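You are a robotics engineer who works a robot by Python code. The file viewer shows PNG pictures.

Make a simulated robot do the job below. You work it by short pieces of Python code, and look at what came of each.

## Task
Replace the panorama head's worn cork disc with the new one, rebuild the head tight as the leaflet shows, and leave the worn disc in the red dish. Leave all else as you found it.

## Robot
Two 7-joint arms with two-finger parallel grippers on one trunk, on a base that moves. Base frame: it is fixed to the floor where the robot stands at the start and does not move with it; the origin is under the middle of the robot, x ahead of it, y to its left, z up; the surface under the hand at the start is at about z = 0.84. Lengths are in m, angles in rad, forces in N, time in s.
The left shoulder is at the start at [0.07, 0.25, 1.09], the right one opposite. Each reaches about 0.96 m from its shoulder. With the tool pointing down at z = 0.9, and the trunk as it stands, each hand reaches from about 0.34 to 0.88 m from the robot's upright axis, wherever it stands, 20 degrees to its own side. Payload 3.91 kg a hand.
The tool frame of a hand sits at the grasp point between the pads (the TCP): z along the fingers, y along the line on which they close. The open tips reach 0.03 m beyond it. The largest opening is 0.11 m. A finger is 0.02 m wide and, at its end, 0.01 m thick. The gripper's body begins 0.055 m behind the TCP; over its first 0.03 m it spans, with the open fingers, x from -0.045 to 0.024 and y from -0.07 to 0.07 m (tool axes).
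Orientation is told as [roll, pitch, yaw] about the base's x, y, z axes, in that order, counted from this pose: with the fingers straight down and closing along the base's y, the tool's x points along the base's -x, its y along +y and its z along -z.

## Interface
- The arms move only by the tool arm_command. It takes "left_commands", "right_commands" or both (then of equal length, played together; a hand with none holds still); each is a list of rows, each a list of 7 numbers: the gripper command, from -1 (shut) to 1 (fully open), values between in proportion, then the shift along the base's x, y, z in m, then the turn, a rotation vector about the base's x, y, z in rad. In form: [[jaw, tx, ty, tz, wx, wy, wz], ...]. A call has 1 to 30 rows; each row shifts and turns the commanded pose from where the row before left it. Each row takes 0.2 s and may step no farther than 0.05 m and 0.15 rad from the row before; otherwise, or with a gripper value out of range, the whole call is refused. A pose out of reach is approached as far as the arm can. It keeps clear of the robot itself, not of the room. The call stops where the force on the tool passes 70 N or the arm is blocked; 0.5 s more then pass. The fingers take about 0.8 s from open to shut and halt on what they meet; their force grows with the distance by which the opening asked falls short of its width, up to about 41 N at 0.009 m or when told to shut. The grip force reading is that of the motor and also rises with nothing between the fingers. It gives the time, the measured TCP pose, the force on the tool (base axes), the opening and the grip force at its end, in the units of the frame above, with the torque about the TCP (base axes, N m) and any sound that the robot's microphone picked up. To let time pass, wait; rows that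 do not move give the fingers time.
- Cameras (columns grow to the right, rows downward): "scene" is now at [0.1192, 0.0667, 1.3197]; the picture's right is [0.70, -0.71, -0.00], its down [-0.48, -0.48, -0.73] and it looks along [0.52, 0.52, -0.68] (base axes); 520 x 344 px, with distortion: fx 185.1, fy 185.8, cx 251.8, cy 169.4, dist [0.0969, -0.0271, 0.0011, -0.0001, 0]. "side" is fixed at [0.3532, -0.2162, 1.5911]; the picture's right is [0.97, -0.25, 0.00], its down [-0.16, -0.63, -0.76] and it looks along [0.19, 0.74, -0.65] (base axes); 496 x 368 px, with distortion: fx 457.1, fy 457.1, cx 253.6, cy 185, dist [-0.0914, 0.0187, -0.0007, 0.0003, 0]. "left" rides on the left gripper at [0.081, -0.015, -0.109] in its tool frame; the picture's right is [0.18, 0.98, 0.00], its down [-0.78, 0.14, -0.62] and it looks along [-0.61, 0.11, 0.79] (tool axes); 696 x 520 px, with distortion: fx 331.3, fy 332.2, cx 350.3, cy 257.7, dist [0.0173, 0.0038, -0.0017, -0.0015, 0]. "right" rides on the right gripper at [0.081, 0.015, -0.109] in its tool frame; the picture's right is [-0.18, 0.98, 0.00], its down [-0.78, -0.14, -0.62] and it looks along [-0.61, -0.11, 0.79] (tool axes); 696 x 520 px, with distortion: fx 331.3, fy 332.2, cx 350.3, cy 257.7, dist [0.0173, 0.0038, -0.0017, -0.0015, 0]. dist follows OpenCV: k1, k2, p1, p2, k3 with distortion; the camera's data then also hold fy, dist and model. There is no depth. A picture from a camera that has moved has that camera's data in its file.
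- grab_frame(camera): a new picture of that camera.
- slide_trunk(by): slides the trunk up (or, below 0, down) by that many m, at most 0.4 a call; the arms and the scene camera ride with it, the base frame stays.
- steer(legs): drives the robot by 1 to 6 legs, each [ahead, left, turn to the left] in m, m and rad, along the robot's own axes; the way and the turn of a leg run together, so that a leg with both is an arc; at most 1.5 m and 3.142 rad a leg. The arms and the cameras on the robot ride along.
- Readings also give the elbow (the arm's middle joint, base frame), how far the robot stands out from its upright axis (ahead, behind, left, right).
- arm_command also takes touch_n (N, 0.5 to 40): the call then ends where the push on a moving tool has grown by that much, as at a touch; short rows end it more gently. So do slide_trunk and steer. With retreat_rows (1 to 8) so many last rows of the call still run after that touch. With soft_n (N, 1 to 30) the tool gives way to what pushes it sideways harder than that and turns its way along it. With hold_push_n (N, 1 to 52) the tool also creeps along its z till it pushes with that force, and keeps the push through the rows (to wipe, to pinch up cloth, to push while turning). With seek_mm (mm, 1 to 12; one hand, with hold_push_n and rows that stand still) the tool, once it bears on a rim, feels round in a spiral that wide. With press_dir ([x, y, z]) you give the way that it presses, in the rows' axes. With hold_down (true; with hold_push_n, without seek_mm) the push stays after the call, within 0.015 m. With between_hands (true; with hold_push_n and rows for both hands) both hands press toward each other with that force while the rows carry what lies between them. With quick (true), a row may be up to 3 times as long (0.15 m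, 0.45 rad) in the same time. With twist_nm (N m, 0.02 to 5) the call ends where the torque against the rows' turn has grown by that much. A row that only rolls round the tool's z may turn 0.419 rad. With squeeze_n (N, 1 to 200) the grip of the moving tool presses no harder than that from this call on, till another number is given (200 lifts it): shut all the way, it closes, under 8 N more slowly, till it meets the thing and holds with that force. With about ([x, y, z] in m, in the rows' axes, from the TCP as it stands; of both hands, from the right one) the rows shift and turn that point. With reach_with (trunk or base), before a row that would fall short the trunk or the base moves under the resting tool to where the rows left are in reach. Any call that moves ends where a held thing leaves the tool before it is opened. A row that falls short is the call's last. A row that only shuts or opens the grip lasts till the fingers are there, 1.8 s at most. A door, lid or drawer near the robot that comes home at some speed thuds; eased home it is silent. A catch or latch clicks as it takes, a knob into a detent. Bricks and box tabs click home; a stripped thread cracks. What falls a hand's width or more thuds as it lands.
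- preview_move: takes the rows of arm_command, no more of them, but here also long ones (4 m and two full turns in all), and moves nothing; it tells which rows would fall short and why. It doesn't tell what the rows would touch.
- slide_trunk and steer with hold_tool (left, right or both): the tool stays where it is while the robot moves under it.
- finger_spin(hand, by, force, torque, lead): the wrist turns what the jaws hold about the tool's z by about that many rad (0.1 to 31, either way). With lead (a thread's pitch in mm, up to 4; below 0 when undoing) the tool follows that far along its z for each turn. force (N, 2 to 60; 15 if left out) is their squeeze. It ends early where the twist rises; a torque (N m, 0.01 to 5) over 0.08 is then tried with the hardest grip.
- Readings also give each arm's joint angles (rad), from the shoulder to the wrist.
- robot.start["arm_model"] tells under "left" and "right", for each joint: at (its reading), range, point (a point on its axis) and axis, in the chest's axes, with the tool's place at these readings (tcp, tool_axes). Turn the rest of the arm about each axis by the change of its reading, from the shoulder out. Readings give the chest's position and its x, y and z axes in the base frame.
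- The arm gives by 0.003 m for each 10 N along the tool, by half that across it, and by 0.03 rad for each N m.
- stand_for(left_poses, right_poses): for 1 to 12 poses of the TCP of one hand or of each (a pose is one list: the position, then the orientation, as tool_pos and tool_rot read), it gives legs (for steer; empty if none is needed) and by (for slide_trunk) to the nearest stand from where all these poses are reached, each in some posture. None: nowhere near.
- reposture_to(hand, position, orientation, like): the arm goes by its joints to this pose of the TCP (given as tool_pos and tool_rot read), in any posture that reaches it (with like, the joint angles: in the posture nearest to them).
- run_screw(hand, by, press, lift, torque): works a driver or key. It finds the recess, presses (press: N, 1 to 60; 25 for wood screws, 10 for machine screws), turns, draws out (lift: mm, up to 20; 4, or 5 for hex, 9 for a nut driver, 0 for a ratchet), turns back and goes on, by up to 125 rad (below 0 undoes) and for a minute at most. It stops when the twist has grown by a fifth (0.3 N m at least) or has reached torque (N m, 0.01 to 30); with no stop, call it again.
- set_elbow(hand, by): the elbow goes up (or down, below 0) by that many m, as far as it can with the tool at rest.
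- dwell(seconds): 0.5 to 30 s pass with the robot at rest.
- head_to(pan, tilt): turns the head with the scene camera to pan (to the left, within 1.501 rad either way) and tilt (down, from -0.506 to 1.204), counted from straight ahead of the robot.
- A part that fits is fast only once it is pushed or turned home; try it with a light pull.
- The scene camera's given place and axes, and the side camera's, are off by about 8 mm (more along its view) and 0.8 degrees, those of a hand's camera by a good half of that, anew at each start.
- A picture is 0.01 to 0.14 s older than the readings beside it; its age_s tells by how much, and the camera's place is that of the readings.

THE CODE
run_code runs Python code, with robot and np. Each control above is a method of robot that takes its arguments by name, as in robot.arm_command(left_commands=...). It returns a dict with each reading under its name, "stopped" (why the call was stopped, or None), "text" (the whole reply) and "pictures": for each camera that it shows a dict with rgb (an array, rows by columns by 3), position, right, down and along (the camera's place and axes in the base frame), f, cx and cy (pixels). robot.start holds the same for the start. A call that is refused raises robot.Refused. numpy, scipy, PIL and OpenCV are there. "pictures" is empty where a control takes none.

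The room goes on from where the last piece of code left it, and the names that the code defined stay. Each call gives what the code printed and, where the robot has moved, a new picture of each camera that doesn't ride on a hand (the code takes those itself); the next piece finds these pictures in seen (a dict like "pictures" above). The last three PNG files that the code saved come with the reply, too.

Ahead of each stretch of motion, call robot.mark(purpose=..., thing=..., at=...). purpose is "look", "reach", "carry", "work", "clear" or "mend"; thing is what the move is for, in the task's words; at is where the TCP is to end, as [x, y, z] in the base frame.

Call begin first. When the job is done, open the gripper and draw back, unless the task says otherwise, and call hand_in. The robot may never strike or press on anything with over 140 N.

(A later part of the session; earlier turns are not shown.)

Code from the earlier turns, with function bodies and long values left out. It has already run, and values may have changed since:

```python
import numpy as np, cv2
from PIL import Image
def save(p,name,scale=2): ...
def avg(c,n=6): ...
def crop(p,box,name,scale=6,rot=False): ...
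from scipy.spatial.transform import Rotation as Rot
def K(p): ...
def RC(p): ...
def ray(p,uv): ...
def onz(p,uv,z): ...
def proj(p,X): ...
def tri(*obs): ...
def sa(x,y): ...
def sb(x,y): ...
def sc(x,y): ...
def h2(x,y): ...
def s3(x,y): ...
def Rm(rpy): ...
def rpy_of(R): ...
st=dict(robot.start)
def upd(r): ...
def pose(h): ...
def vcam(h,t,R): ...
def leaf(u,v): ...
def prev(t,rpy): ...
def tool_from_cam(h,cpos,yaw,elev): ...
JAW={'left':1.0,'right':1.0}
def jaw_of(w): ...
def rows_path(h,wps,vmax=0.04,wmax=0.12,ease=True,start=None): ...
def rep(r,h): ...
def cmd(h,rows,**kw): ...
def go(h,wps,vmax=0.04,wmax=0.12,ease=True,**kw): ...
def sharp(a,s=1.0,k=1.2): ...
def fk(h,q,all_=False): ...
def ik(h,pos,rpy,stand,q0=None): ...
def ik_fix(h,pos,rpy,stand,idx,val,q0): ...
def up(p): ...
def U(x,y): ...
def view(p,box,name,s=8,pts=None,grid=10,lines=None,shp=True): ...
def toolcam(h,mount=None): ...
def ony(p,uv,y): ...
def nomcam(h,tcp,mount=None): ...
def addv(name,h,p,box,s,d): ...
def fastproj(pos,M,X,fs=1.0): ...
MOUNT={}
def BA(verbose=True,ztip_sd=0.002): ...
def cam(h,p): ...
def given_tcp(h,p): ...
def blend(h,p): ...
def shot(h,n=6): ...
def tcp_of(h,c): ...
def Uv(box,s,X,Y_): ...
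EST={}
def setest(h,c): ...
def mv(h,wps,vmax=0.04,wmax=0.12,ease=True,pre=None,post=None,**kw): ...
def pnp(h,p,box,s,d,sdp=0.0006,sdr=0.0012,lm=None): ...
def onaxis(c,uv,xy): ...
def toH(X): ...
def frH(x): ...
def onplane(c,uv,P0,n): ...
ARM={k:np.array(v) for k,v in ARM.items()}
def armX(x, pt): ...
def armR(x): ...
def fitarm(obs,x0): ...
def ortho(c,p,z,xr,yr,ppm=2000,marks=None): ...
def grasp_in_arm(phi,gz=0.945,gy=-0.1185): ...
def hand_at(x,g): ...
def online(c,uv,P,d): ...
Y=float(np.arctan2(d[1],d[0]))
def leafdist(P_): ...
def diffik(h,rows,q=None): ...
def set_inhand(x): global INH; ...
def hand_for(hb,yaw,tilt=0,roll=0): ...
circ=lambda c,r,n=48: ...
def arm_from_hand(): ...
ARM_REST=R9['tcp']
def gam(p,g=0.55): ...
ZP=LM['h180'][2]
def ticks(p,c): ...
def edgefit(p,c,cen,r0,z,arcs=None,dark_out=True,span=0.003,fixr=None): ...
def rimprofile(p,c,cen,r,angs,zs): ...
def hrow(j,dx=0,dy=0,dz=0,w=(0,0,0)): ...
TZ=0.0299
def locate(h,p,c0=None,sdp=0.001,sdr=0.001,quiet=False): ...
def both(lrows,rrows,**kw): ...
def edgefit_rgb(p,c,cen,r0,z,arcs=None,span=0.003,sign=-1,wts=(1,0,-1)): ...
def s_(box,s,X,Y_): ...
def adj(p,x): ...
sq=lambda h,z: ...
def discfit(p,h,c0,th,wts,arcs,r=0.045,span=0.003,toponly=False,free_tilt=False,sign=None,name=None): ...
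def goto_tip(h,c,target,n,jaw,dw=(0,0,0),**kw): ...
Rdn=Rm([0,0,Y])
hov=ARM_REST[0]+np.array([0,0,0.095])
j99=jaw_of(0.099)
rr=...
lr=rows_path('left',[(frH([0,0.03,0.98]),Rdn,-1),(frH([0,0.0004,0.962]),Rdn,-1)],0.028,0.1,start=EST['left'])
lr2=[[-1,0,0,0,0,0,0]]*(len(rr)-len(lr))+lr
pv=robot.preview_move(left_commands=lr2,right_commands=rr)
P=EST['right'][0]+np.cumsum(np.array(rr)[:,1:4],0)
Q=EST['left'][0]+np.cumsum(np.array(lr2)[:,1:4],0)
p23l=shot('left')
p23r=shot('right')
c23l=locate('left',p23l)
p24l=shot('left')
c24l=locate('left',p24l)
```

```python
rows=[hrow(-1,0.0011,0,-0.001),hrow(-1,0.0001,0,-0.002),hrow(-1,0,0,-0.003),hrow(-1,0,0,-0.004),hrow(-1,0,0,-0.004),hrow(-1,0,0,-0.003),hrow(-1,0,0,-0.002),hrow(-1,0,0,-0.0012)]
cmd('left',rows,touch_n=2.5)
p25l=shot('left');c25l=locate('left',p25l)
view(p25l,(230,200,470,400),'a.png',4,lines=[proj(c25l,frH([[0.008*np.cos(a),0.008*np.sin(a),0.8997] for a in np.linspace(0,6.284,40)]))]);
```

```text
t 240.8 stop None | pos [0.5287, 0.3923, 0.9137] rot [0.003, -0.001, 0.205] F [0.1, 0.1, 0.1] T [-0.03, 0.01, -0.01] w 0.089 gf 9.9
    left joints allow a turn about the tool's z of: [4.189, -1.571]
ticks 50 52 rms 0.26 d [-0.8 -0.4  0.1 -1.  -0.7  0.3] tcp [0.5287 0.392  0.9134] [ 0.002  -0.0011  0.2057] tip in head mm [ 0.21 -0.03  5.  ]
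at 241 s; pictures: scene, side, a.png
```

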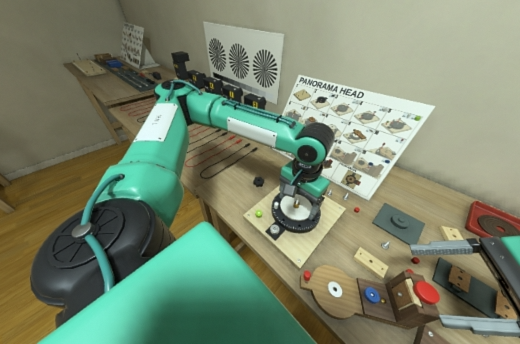

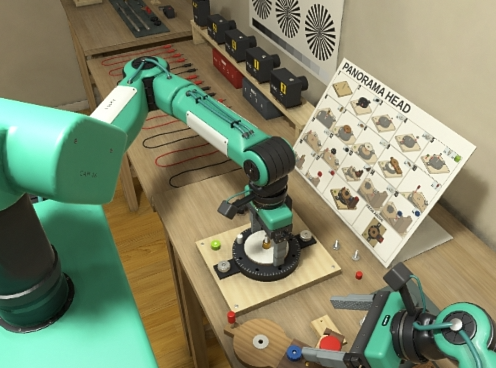

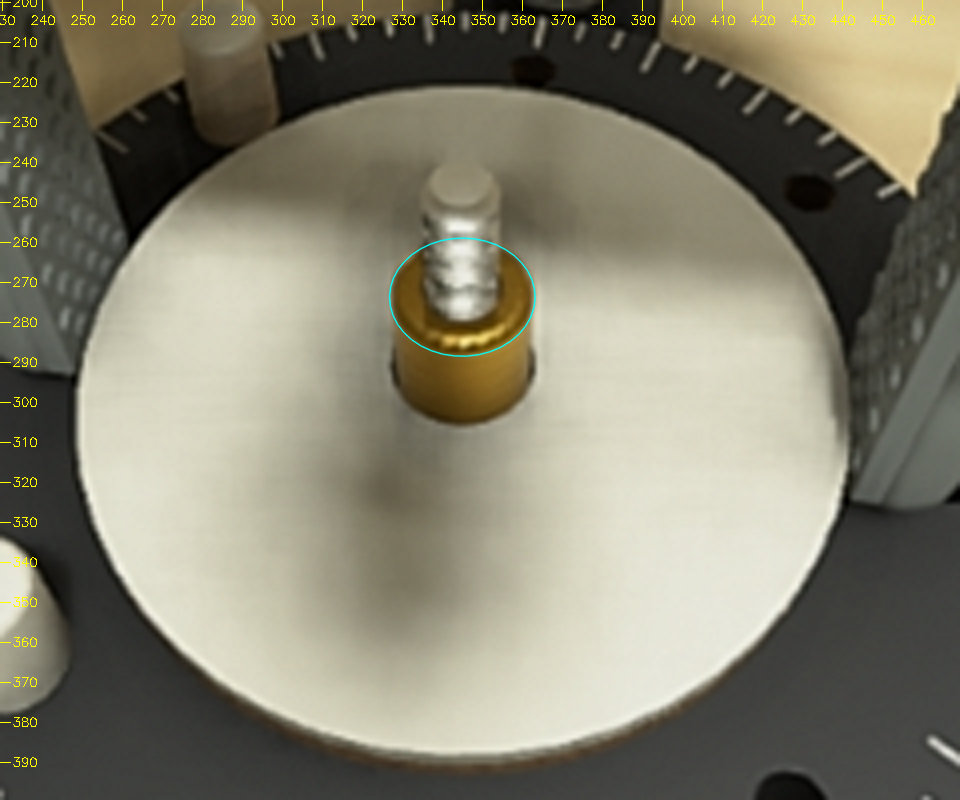

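```python
cmd('left',[hrow(-1,0,0,-0.0007),hrow(-1,0,0,-0.0005)],touch_n=2.0)
robot.mark(purpose='clear',thing='white disc',at=list(map(float,frH([0,0,0.965]))))
cmd('left',[[j99,0,0,0,0,0,0]])
EST['left']=pose('left');EST['right']=pose('right')
WA=np.array([-0.100,-0.174])
lr=rows_path('left',[(frH([0,0,0.955]),Rdn,j99),(frH([-0.015,-0.026,0.975]),Rdn,jaw_of(0.085)),(frH([WA[0]+0.012,WA[1]+0.022,0.955]),Rdn,jaw_of(0.042)),(frH([*WA,0.92]),Rdn,jaw_of(0.042))],0.03,0.1,start=EST['left'])
rr=rows_path('right',[(ARM_REST[0]+[0,0,0.001],ARM_REST[1],jaw_of(0.085))],0.018,0.1,start=EST['right'])
print(len(lr),len(rr))
n=len(lr);pv=robot.preview_move(left_commands=lr,right_commands=rr+[[rr[-1][0],0,0,0,0,0,0]]*(n-len(rr)));print(pv['text'])
```

```text
t 242.1 stop stopped in row 2 (left hand): the force on the tool changed by as much as was asked; the commanded pose now lies on the row's line, as far along as the tool got | pos [0.5276, 0.3908, 0.9131] rot [0.003, -0.001, 0.205] F [0.6, 0.2, -0.6] T [-0.01, 0.01, -0.01] w 0.089 gf 9.9
    left joints allow a turn about the tool's z of: [4.189, -1.571] / stopped in row 2 (left hand): the force on the tool changed by as much as was asked; the commanded pose now lies on the row's line, as far along as the tool got
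t 242.4 stop None | pos [0.5291, 0.3917, 0.9127] rot [0.003, -0.001, 0.205] F [-0.6, -0.2, 0.1] T [-0.01, 0.02, -0.02] w 0.0992 gf 0.1
    left joints allow a turn about the tool's z of: [4.189, -1.571]
10 7
every row is in reach
at 242 s; pictures: scene, side
```

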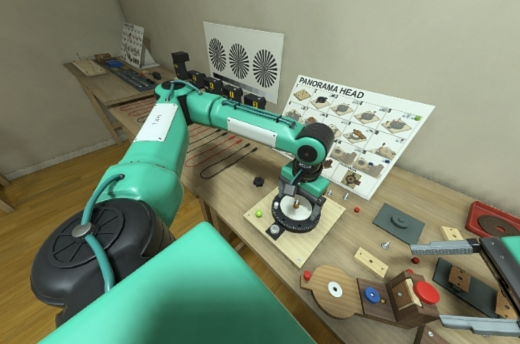

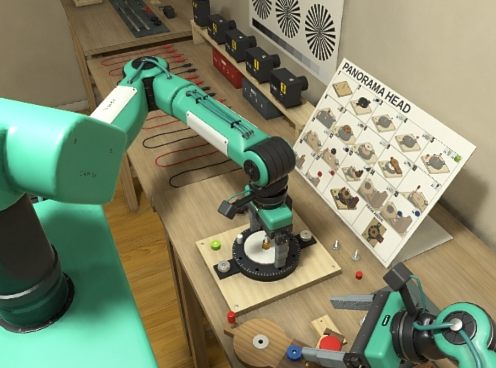

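```python
c23r=cam('right',p23r)
xp=np.array([-0.100,-0.174,0.84-0.8857,0.577,0,0])
view(p23r,(230,160,450,430),'a.png',4,pts=[proj(c23r,armX(xp,ARM[k]))[0] for k in ['topInF','topOutF','topInB','topOutB','tail','tailB','junc','juncB','blue','red']]+[proj(c23r,armX(xp,(0,0,.9035)))[0]]);
t=armR(xp).T@(ARM_REST[0]-armX(xp,(0,0,.8857)));print(t)
```

```text
[-0.0002 -0.1268  0.0634]
at 242 s; pictures: a.png
```

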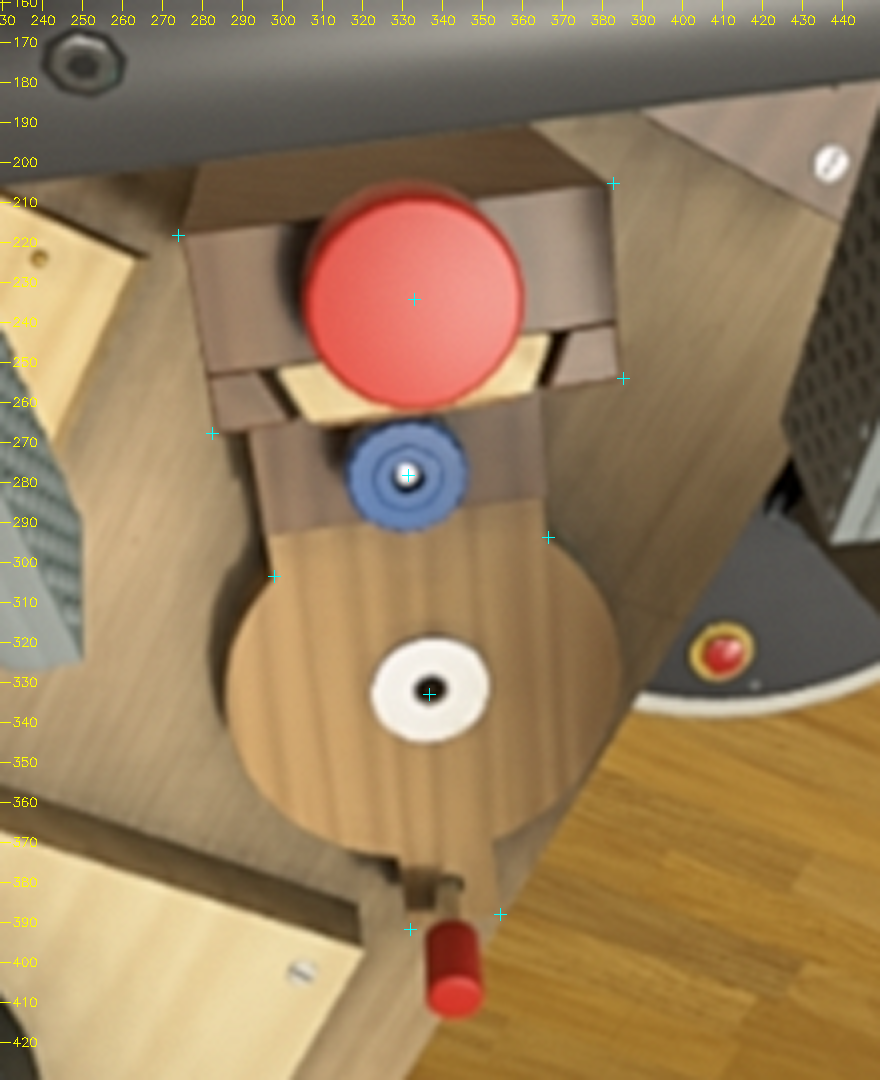

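```python
rr=rows_path('right',[(ARM_REST[0]+[0,0,0.002],ARM_REST[1],jaw_of(0.085))],0.018,0.1,start=EST['right'])
robot.mark(purpose='reach',thing='washer (left) and arm (right)',at=list(map(float,frH([*WA,0.92]))))
r=both(lr,rr)
print(st['right_elbow'],st['left_elbow'],st['left_joint angles'])
EST['right']=pose('right');EST['left']=pose('left')
p26l=shot('left');p26r=shot('right')
Image.fromarray(up(p26l)).save('a.png');Image.fromarray(up(p26r)).save('b.png')
```

```text
t 245.4 stop None | pos [0.4671, 0.2025, 0.9192] rot [-0.003, 0.004, 0.204] F [0.1, 0.1, -0.3] T [0.0, 0.0, 0.01] w 0.0633 gf 0.1
    left joints allow a turn about the tool's z of: [4.887, -1.047] / right joints allow a turn about the tool's z of: [5.061, -1.92]
t 245.4 stop None | pos [0.5539, 0.1109, 0.9052] rot [0.016, 1.006, -0.775] F [0.2, -0.7, 0.7] T [0.0, -0.01, -0.01] w 0.0875 gf 0.0
    left joints allow a turn about the tool's z of: [4.887, -1.047] / right joints allow a turn about the tool's z of: [5.061, -1.92]
[0.5906, -0.3637, 1.0523] [0.4964, 0.5715, 1.1392] [1.703, 0.41, -1.616, 2.337, 1.665, -1.489, 1.918]
at 246 s; pictures: scene, side, a.png, b.png
```

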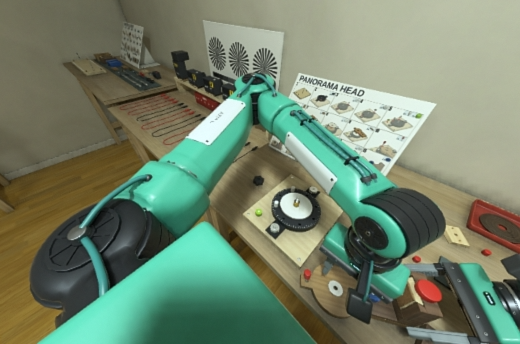

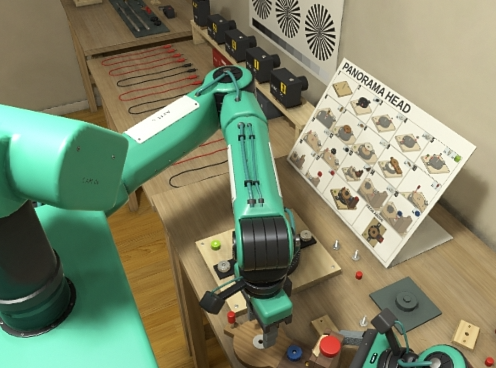

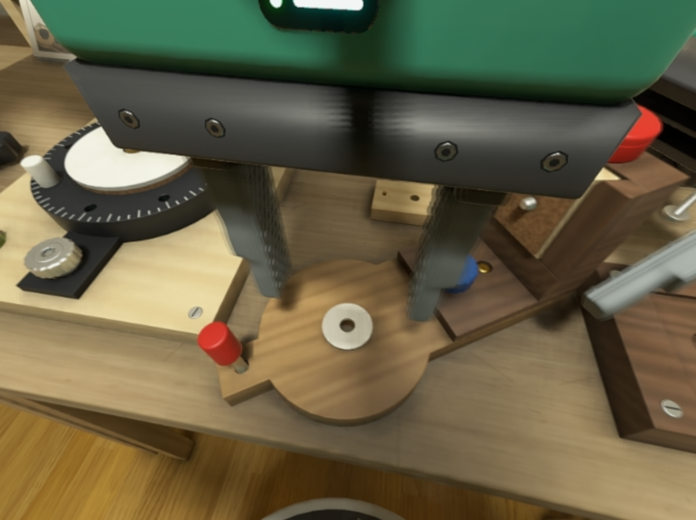

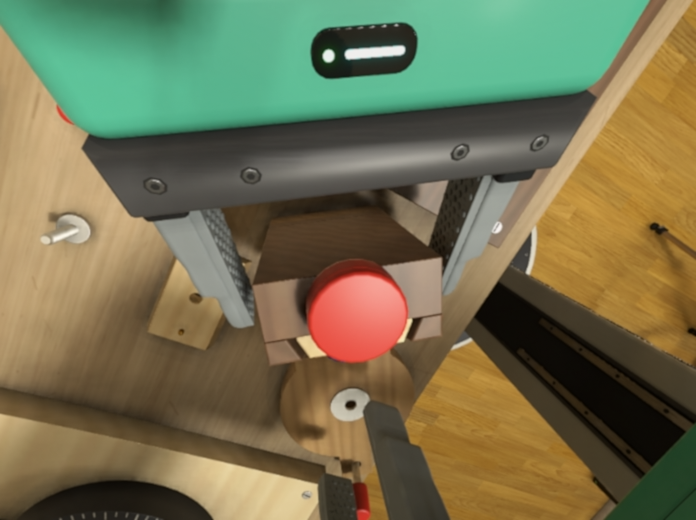

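```python
p26l=shot('left',8);c26l=cam('left',p26l)
print(p26l['tcp'],tcp_of('left',c26l))
view(p26l,(270,250,430,380),'a.png',6,lines=[proj(c26l,frH([[WA[0]+0.014*np.cos(a),WA[1]+0.014*np.sin(a),0.858] for a in np.linspace(0,6.284,40)]))]);
```

```text
(array([0.4665, 0.2024, 0.9197]), array([[-0.9793, -0.2022, -0.003 ],
       [-0.2022,  0.9793, -0.0051],
       [ 0.0039, -0.0044, -1.    ]])) (array([0.4665, 0.2024, 0.9197]), array([-0.0044,  0.0039,  0.2036]))
at 246 s; pictures: a.png
```

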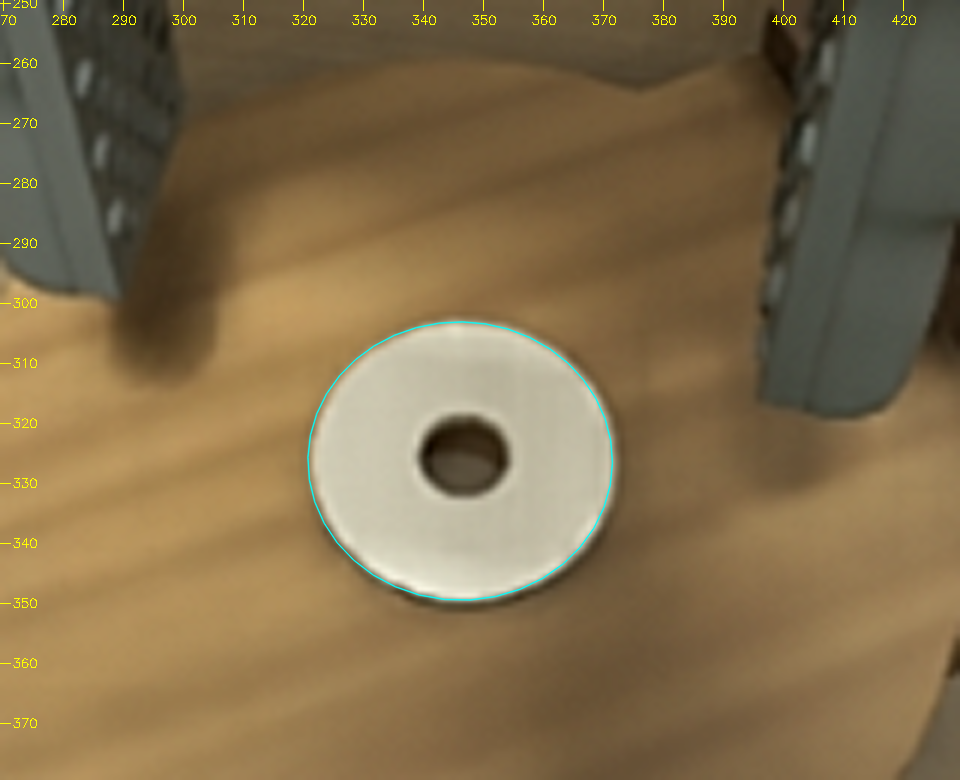

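```python
w,e=edgefit_rgb(p26l,c26l,WA,0.014,0.858,span=0.002,sign=-1,wts=(0,0,1));print(w,e)
w2,e2=edgefit_rgb(p26l,c26l,WA,0.0043,0.858,span=0.0015,sign=1,wts=(0,0,1));print(w2,e2)
t,R=p26l['tcp'];tip=toH(t+R[:,2]*TZ);print(tip)
j38=jaw_of(0.038)
robot.mark(purpose='reach',thing='washer',at=list(map(float,frH([w[0]/1000,w[1]/1000,0.8855]))))
d=np.array([w[0]/1000,w[1]/1000,0.8595])-tip
rows=[hrow(j38,*(d*k),np.array([0.003,-0.003,0])*k) for k in (0.25,0.45,0.3)]
cmd('left',rows)
p27l=shot('left',8);c27l=cam('left',p27l)
w,e=edgefit_rgb(p27l,c27l,WA,0.014,0.858,span=0.002,sign=-1,wts=(0,0,1));print(w,e)
t,R=p27l['tcp'];tip=toH(t+R[:,2]*TZ);print(tip,rpy_of(R))
view(p27l,(270,230,430,360),'a.png',6,lines=[proj(c27l,frH([[w[0]/1000+0.014*np.cos(a),w[1]/1000+0.014*np.sin(a),0.858] for a in np.linspace(0,6.284,40)]))]);
```

```text
[ -99.95 -174.37   13.94] 0.04
[-100.09 -174.41    4.12] 0.03
[-0.0993 -0.1734  0.8898]
t 248.9 stop None | pos [0.4645, 0.2019, 0.8895] rot [0.004, -0.005, 0.202] F [0.2, 0.5, -0.3] T [-0.01, 0.0, -0.02] w 0.0394 gf 0.0
    left joints allow a turn about the tool's z of: [4.887, -1.047]
[-100.1  -174.61   14.03] 0.05
[-0.1012 -0.1733  0.8598] [ 0.0037 -0.0038  0.2019]
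at 249 s; pictures: scene, side, a.png
```

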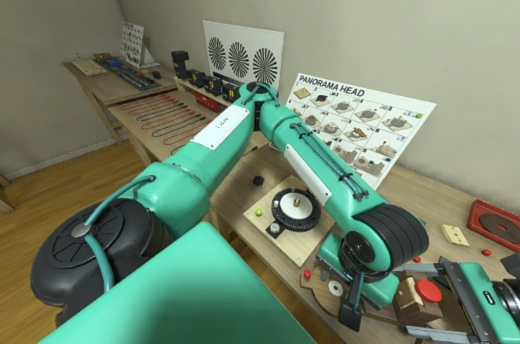

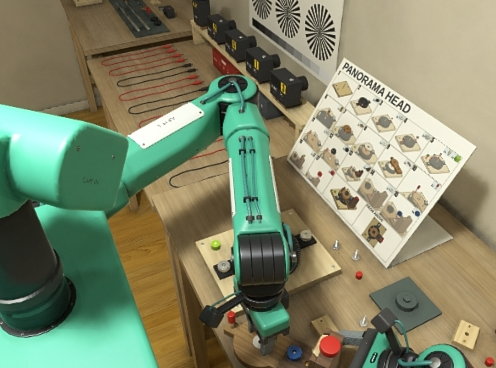

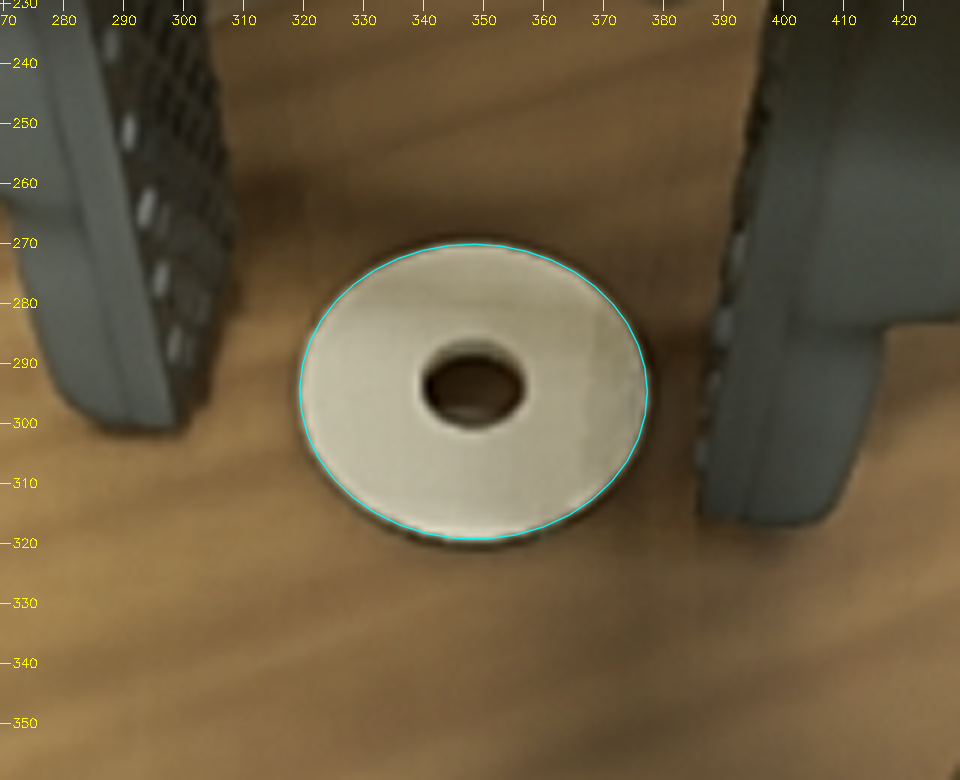

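```python
rows=[hrow(j38,0.0008,-0.0009,-0.0018),hrow(j38,0.0002,-0.0002,-0.0012),hrow(j38,0,0,-0.0008),hrow(j38,0,0,-0.0008),hrow(j38,0,0,-0.0008),hrow(j38,0,0,-0.0008)]
r=cmd('left',rows,touch_n=2.0)
p28l=shot('left',8);c28l=cam('left',p28l)
w,e=edgefit_rgb(p28l,c28l,WA,0.014,0.858,span=0.002,sign=-1,wts=(0,0,1));print(w,e)
t,R=p28l['tcp'];tip=toH(t+R[:,2]*TZ);print(tip,rpy_of(R))
view(p28l,(270,230,430,360),'a.png',6);
```

```text
t 250.4 stop stopped in row 5 (left hand): the force on the tool changed by as much as was asked; the commanded pose now lies on the row's line, as far along as the tool got | pos [0.4662, 0.1997, 0.8865] rot [0.004, -0.002, 0.202] F [-0.5, 1.5, 1.0] T [-0.04, -0.03, 0.0] w 0.0395 gf 0.1
    left joints allow a turn about the tool's z of: [4.887, -1.047] / stopped in row 5 (left hand): the force on the tool changed by as much as was asked; the commanded pose now lies on the row's line, as far along as the tool got
[-100.11 -174.48   14.  ] 0.03
[-0.0994 -0.1762  0.8561] [ 0.0039 -0.0016  0.2032]
at 250 s; pictures: scene, side, a.png
```

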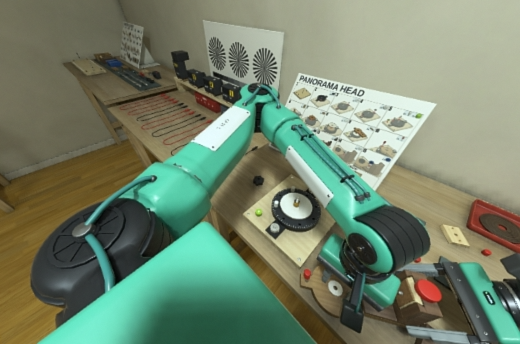

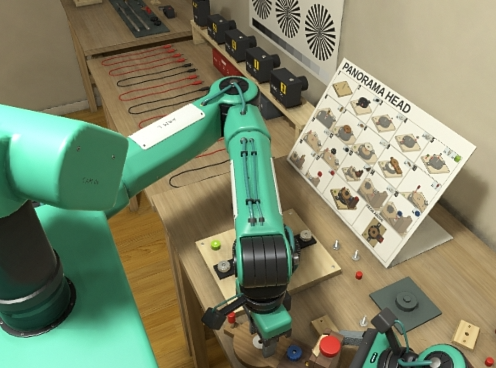

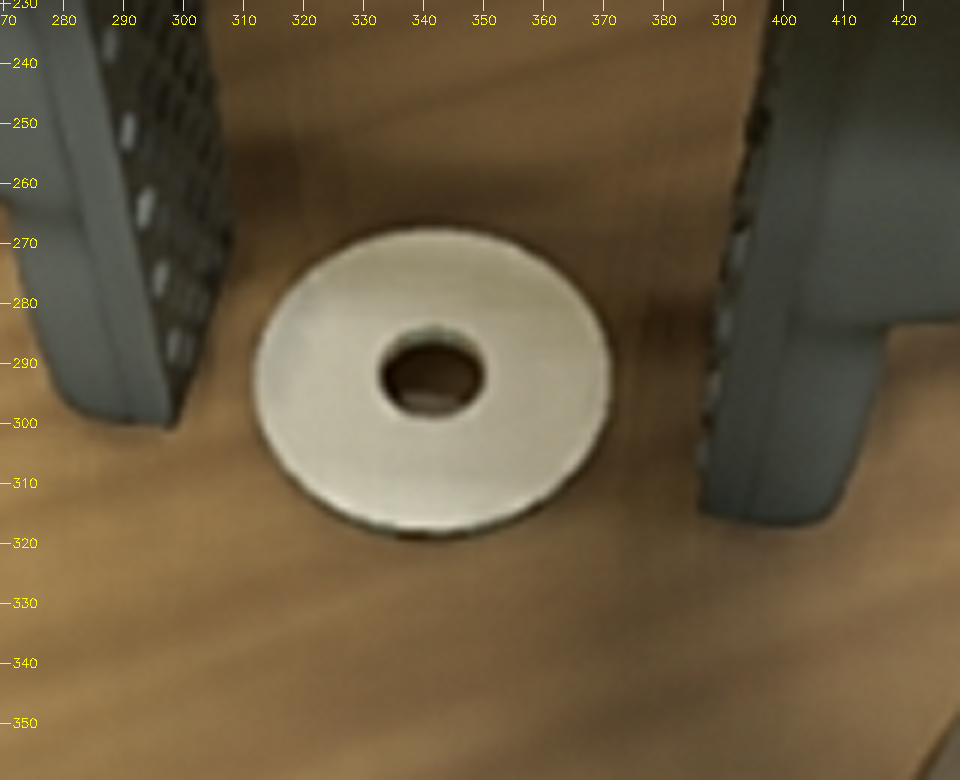

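```python
r=cmd('left',[[-1,0,0,0,0,0,0]],squeeze_n=10)
p29l=shot('left',8);c29l=cam('left',p29l)
view(p29l,(270,230,430,360),'a.png',6);
```

```text
t 251.8 stop None | pos [0.4672, 0.199, 0.8851] rot [0.003, -0.001, 0.202] F [0.1, -0.3, 0.1] T [-0.05, 0.0, 0.02] w 0.0256 gf 11.4
    left joints allow a turn about the tool's z of: [4.887, -1.047]
at 252 s; pictures: scene, side, a.png
```

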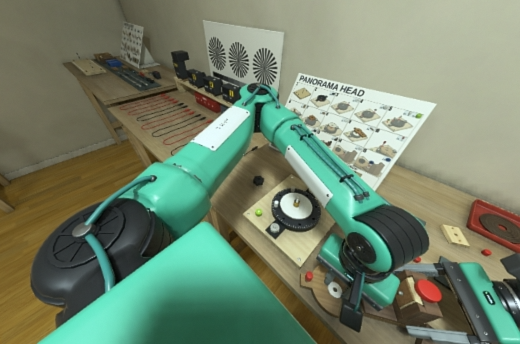

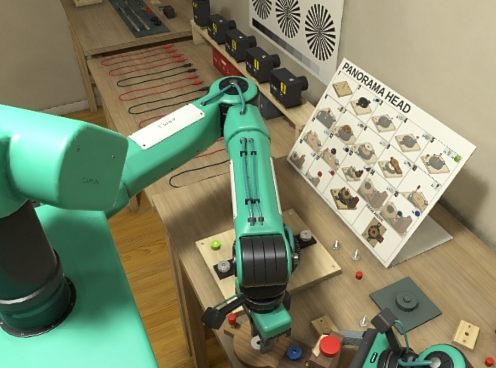

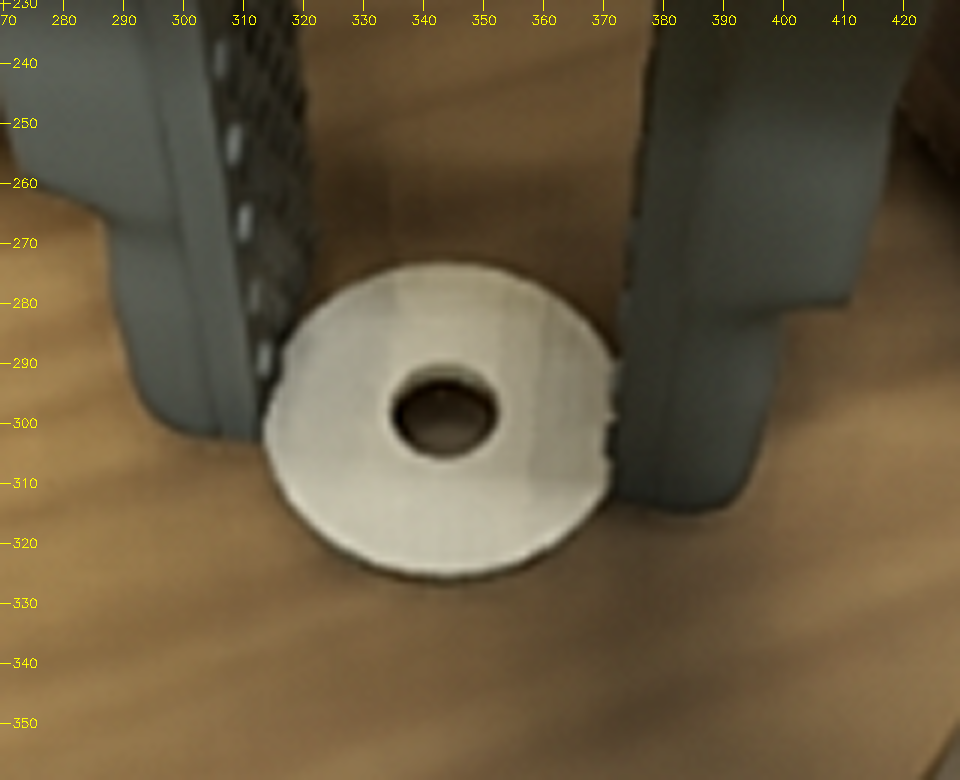

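```python
arcsW=[a for a in range(0,360,6) if not(60<a<120 or 240<a<300)]
def washfit(p,c0=(0.004,0,0.0275),name=None,ft=False):
    x,e=discfit(p,'left',np.array(c0),0.002,(0,0,1),arcsW,r=0.014,span=0.002,toponly=True,free_tilt=ft,sign=-1,name=None)
    tc_=toolcam('left',MOUNT['left'])
    if name: view(p,(280,240,410,350),name,7,lines=[fastproj(np.array(tc_['position']),RC(tc_),circ(x[:3],0.014)),fastproj(np.array(tc_['position']),RC(tc_),circ(x[:3],0.0042))])
    print('washer in tool mm',(x*1000).round(2),e.round(2));return x
washfit(p28l,(0.001,0.0017,0.0275));washfit(p29l,name='a.png')
p29b=shot('left',8);washfit(p29b);
```

```text
washer in tool mm [ 0.65  1.7  28.09  0.    0.  ] 0.0
washer in tool mm [ 4.1   0.1  27.86 -0.   -0.  ] 0.0
washer in tool mm [ 4.1   0.1  27.87 -0.   -0.  ] 0.0
at 252 s; pictures: a.png
```

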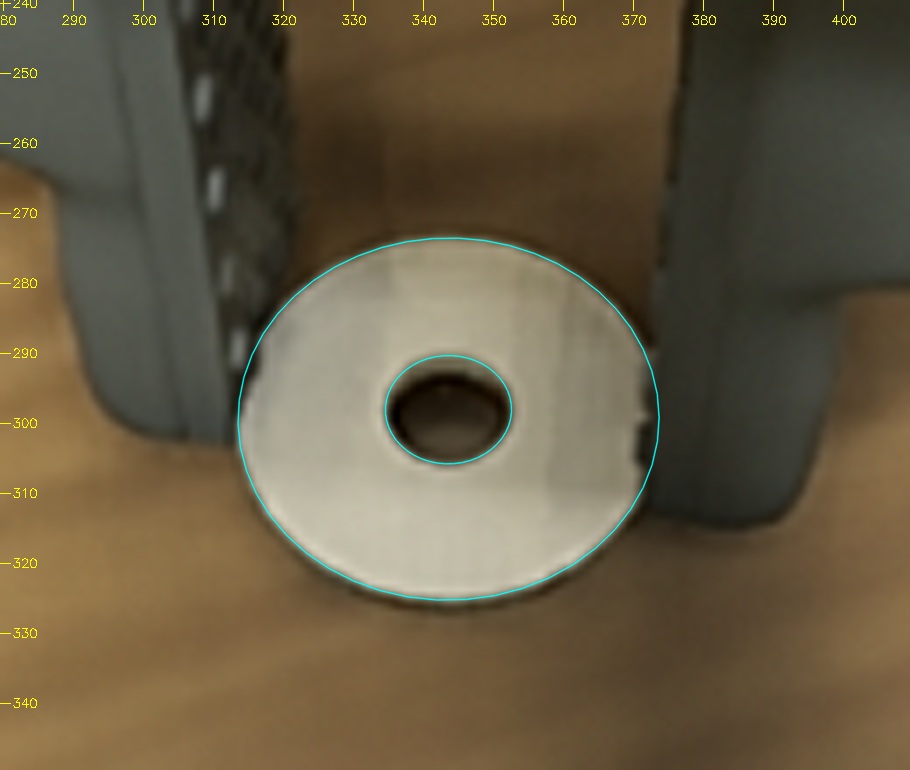

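```python
robot.mark(purpose='carry',thing='washer, lifted off the arm',at=list(map(float,frH([0,0.17,0.975]))))
cmd('left',[hrow(-1,0,0,0.003),hrow(-1,0,0,0.006)])
robot.mark(purpose='reach',thing='arm (by its upright)',at=list(map(float,pose('right')[0])))
cmd('right',[[-1,0,0,0,0,0,0]],squeeze_n=200)
p30l=shot('left',8);washfit(p30l,name='a.png')
p30r=shot('right',8)
ref={'topOutB':(411,311),'topOutF':(981,229),'topInF':(981,465),'topInB':(458,557),'endBotF':(776,76),'endBotB':(462,119),'juncB':(535,571),'tail':(763,881),'tailB':(673,899)}
view(p30r,(120,180,520,520),'b.png',3,pts=[Uv((120,180),3,*v) for v in ref.values()]);
```

```text
t 252.5 stop None | pos [0.4666, 0.2004, 0.8962] rot [0.003, -0.001, 0.202] F [-0.7, 0.1, -0.5] T [0.02, -0.02, 0.01] w 0.0255 gf 11.6
    left joints allow a turn about the tool's z of: [4.887, -1.047]
t 253.5 stop None | pos [0.5544, 0.1106, 0.9055] rot [0.013, 1.008, -0.777] F [0.4, 1.3, 3.3] T [-0.05, -0.04, -0.03] w 0.0635 gf 40.8
    right joints allow a turn about the tool's z of: [5.061, -1.92]
washer in tool mm [ 4.33  0.08 27.45 -0.    0.  ] 0.02
at 254 s; pictures: scene, side, a.png, b.png
```

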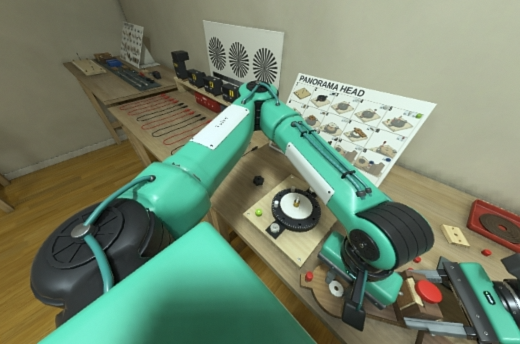

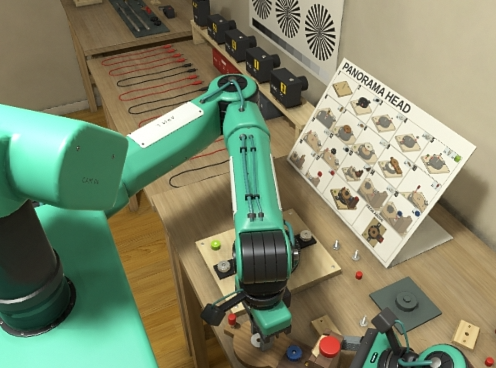

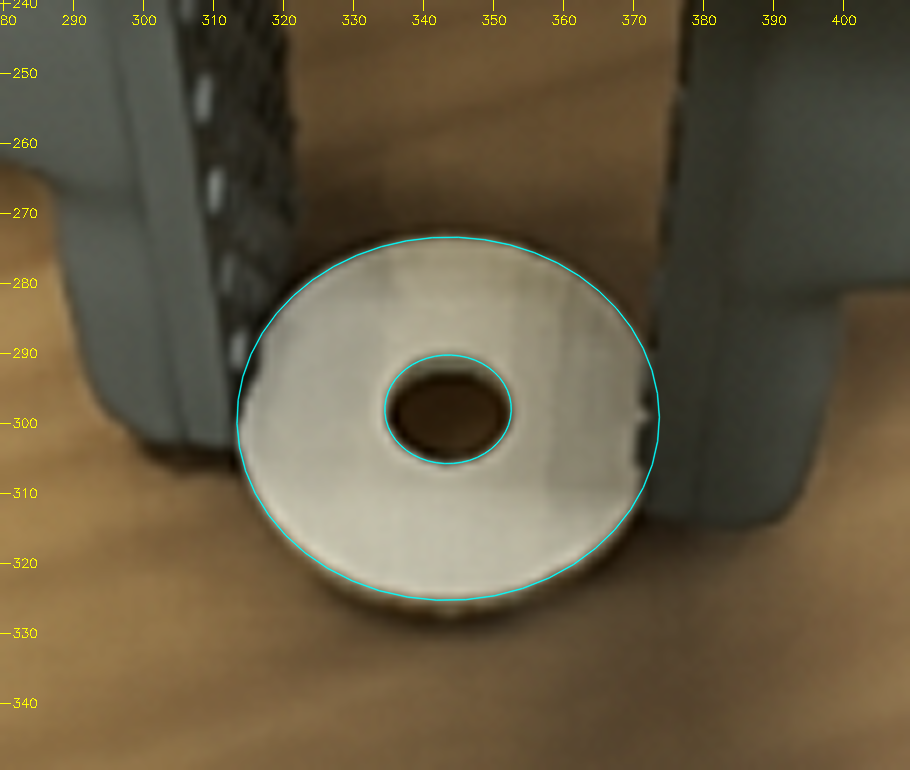

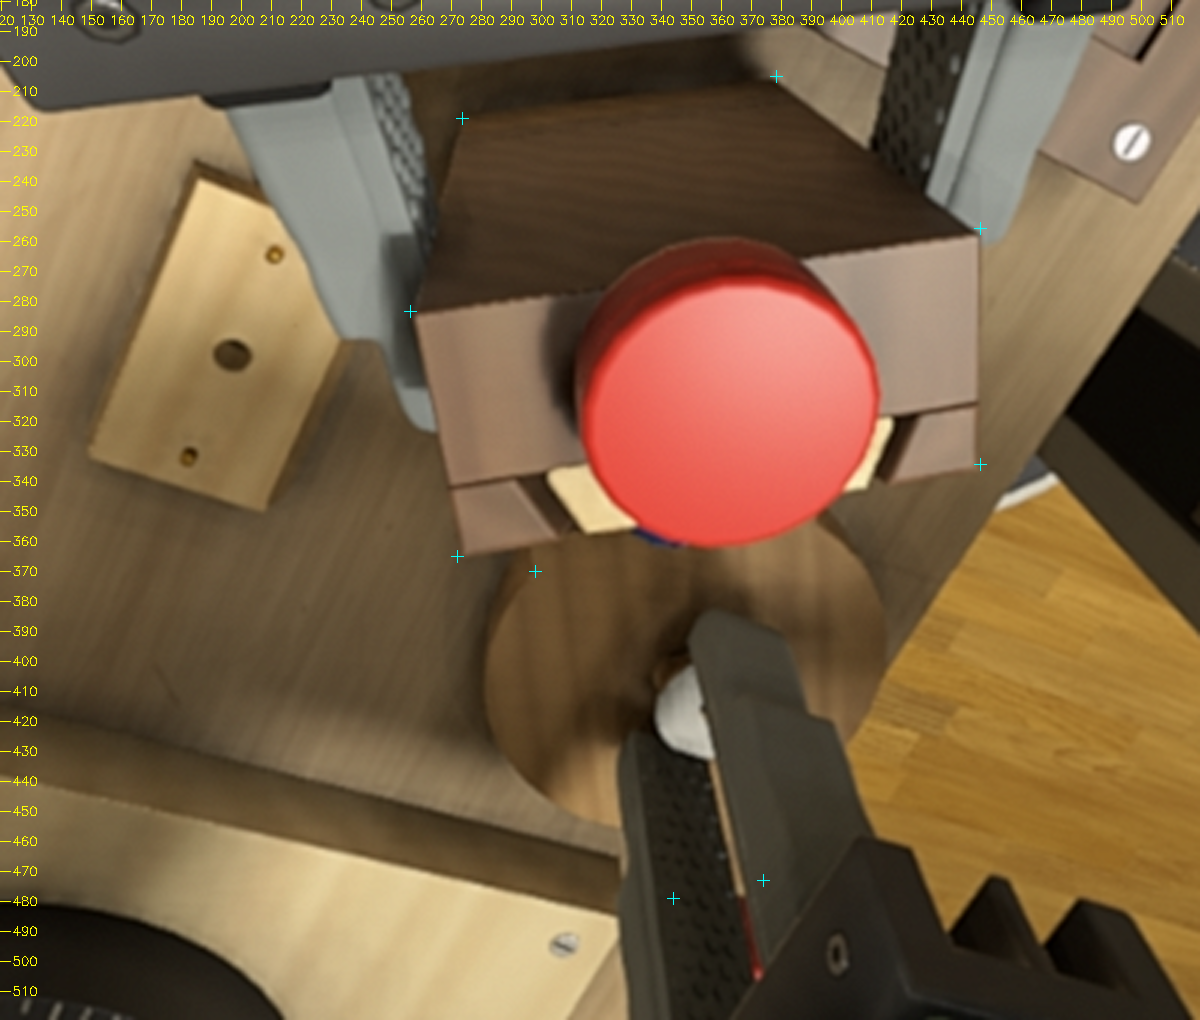

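```python
EST['left']=pose('left');EST['right']=pose('right')
INH0=INH
print('in-hand now (arm on table)',armR(xp).T@(EST['right'][0]-armX(xp,(0,0,.8857))),INH[0])
lr=rows_path('left',[(frH([-0.096,-0.168,0.945]),Rdn,-1),(frH([-0.075,-0.11,0.972]),Rdn,-1),(frH([0,0.165,0.965]),Rdn,-1)],0.036,0.1,start=EST['left'])
t0,R0r=EST['right']
h1=hand_for([-0.09,-0.157,0.935],0.52);h2=hand_for([0,0,0.932],0)
rr=rows_path('right',[(t0+[0,0,0.012],R0r,-1)],0.006,0.1,ease=False,start=EST['right'])+rows_path('right',[(t0+[0,0,0.075],R0r,-1),(h1[0],h1[1],-1),(h2[0],h2[1],-1)],0.024,0.08,start=(t0+[0,0,0.012],R0r))
rr=[[-1,0,0,0,0,0,0]]*5+rr
print(len(lr),len(rr))
n=len(rr);lr2=lr+[[-1,0,0,0,0,0,0]]*(n-len(lr))
print(robot.preview_move(left_commands=lr2,right_commands=rr)['text'])
P=EST['right'][0]+np.cumsum(np.array(rr)[:,1:4],0);Q=EST['left'][0]+np.cumsum(np.array(lr2)[:,1:4],0)
print(np.c_[toH(P),toH(Q)])
```

```text
in-hand now (arm on table) [-0.0011 -0.1269  0.0655] [ 0.0002 -0.1266  0.0663]
13 20
every row is in reach
[[-0.0317 -0.2809  0.9055 -0.0984 -0.1728  0.9127]
 [-0.0317 -0.2809  0.9055 -0.0958 -0.1673  0.9453]
 [-0.0317 -0.2809  0.9055 -0.0853 -0.1385  0.9587]
 [-0.0317 -0.2809  0.9055 -0.0749 -0.1096  0.972 ]
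 [-0.0317 -0.2809  0.9055 -0.0661 -0.0773  0.9712]
 [-0.0317 -0.2809  0.9095 -0.0573 -0.045   0.9703]
 [-0.0317 -0.2809  0.9135 -0.0485 -0.0127  0.9695]
 [-0.0317 -0.2809  0.9175 -0.0396  0.0196  0.9687]
 [-0.0317 -0.2809  0.9286 -0.0308  0.0519  0.9679]
 [-0.0317 -0.2809  0.9509 -0.022   0.0842  0.9671]
 [-0.0317 -0.2809  0.9731 -0.0132  0.1165  0.9662]
 [-0.0289 -0.2727  0.9925 -0.0044  0.1488  0.9654]
 [-0.025  -0.2564  1.0011  0.      0.165   0.965 ]
 [-0.0211 -0.2365  1.0006  0.      0.165   0.965 ]
 [-0.0172 -0.2165  1.0002  0.      0.165   0.965 ]
 [-0.0134 -0.1965  0.9998  0.      0.165   0.965 ]
 [-0.0095 -0.1765  0.9993  0.      0.165   0.965 ]
 [-0.0056 -0.1565  0.9989  0.      0.165   0.965 ]
 [-0.0018 -0.1366  0.9985  0.      0.165   0.965 ]
 [ 0.0002 -0.1266  0.9983  0.      0.165   0.965 ]]
at 254 s; pictures: scene, side
```

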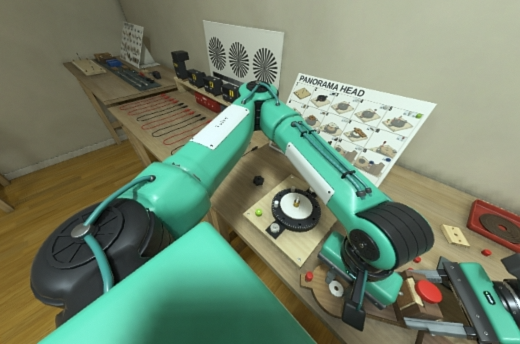

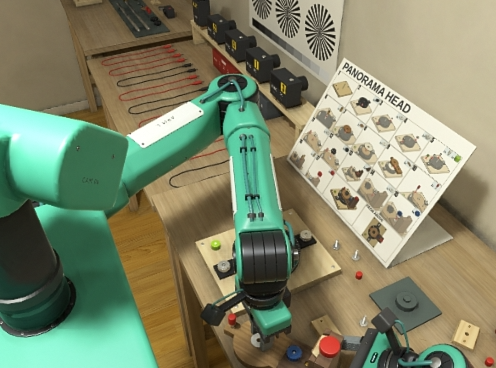

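```python
robot.mark(purpose='carry',thing='arm onto the bush',at=list(map(float,h2[0])))
r=both(lr2,rr)
print(st['right_elbow'],st['left_elbow'])
EST['left']=pose('left');EST['right']=pose('right')
p31l=shot('left',8);p31r=shot('right',8);s31=avg('side',6)
washfit(p31l)
Image.fromarray(up(p31l)).save('a.png')
view(p31r,(120,180,520,520),'b.png',3,pts=[Uv((120,180),3,*v) for v in ref.values()]);
```

```text
t 258.7 stop None | pos [0.4958, 0.5539, 0.9628] rot [0.001, -0.003, 0.201] F [0.2, -0.3, 0.2] T [-0.03, 0.01, 0.02] w 0.0255 gf 11.9
    left joints allow a turn about the tool's z of: [3.84, -2.094] / right joints allow a turn about the tool's z of: [5.585, -2.967]
t 258.7 stop None | pos [0.5517, 0.2696, 0.9989] rot [-0.003, 0.994, -1.364] F [-0.7, 0.1, -3.1] T [-0.2, -0.05, 0.03] w 0.0635 gf 40.9
    left joints allow a turn about the tool's z of: [3.84, -2.094] / right joints allow a turn about the tool's z of: [5.585, -2.967]
[0.6234, -0.2338, 1.2342] [0.1873, 0.7559, 1.108]
washer in tool mm [ 6.38 -0.3  24.66 -0.   -0.  ] 0.25
at 259 s; pictures: scene, side, a.png, b.png
```

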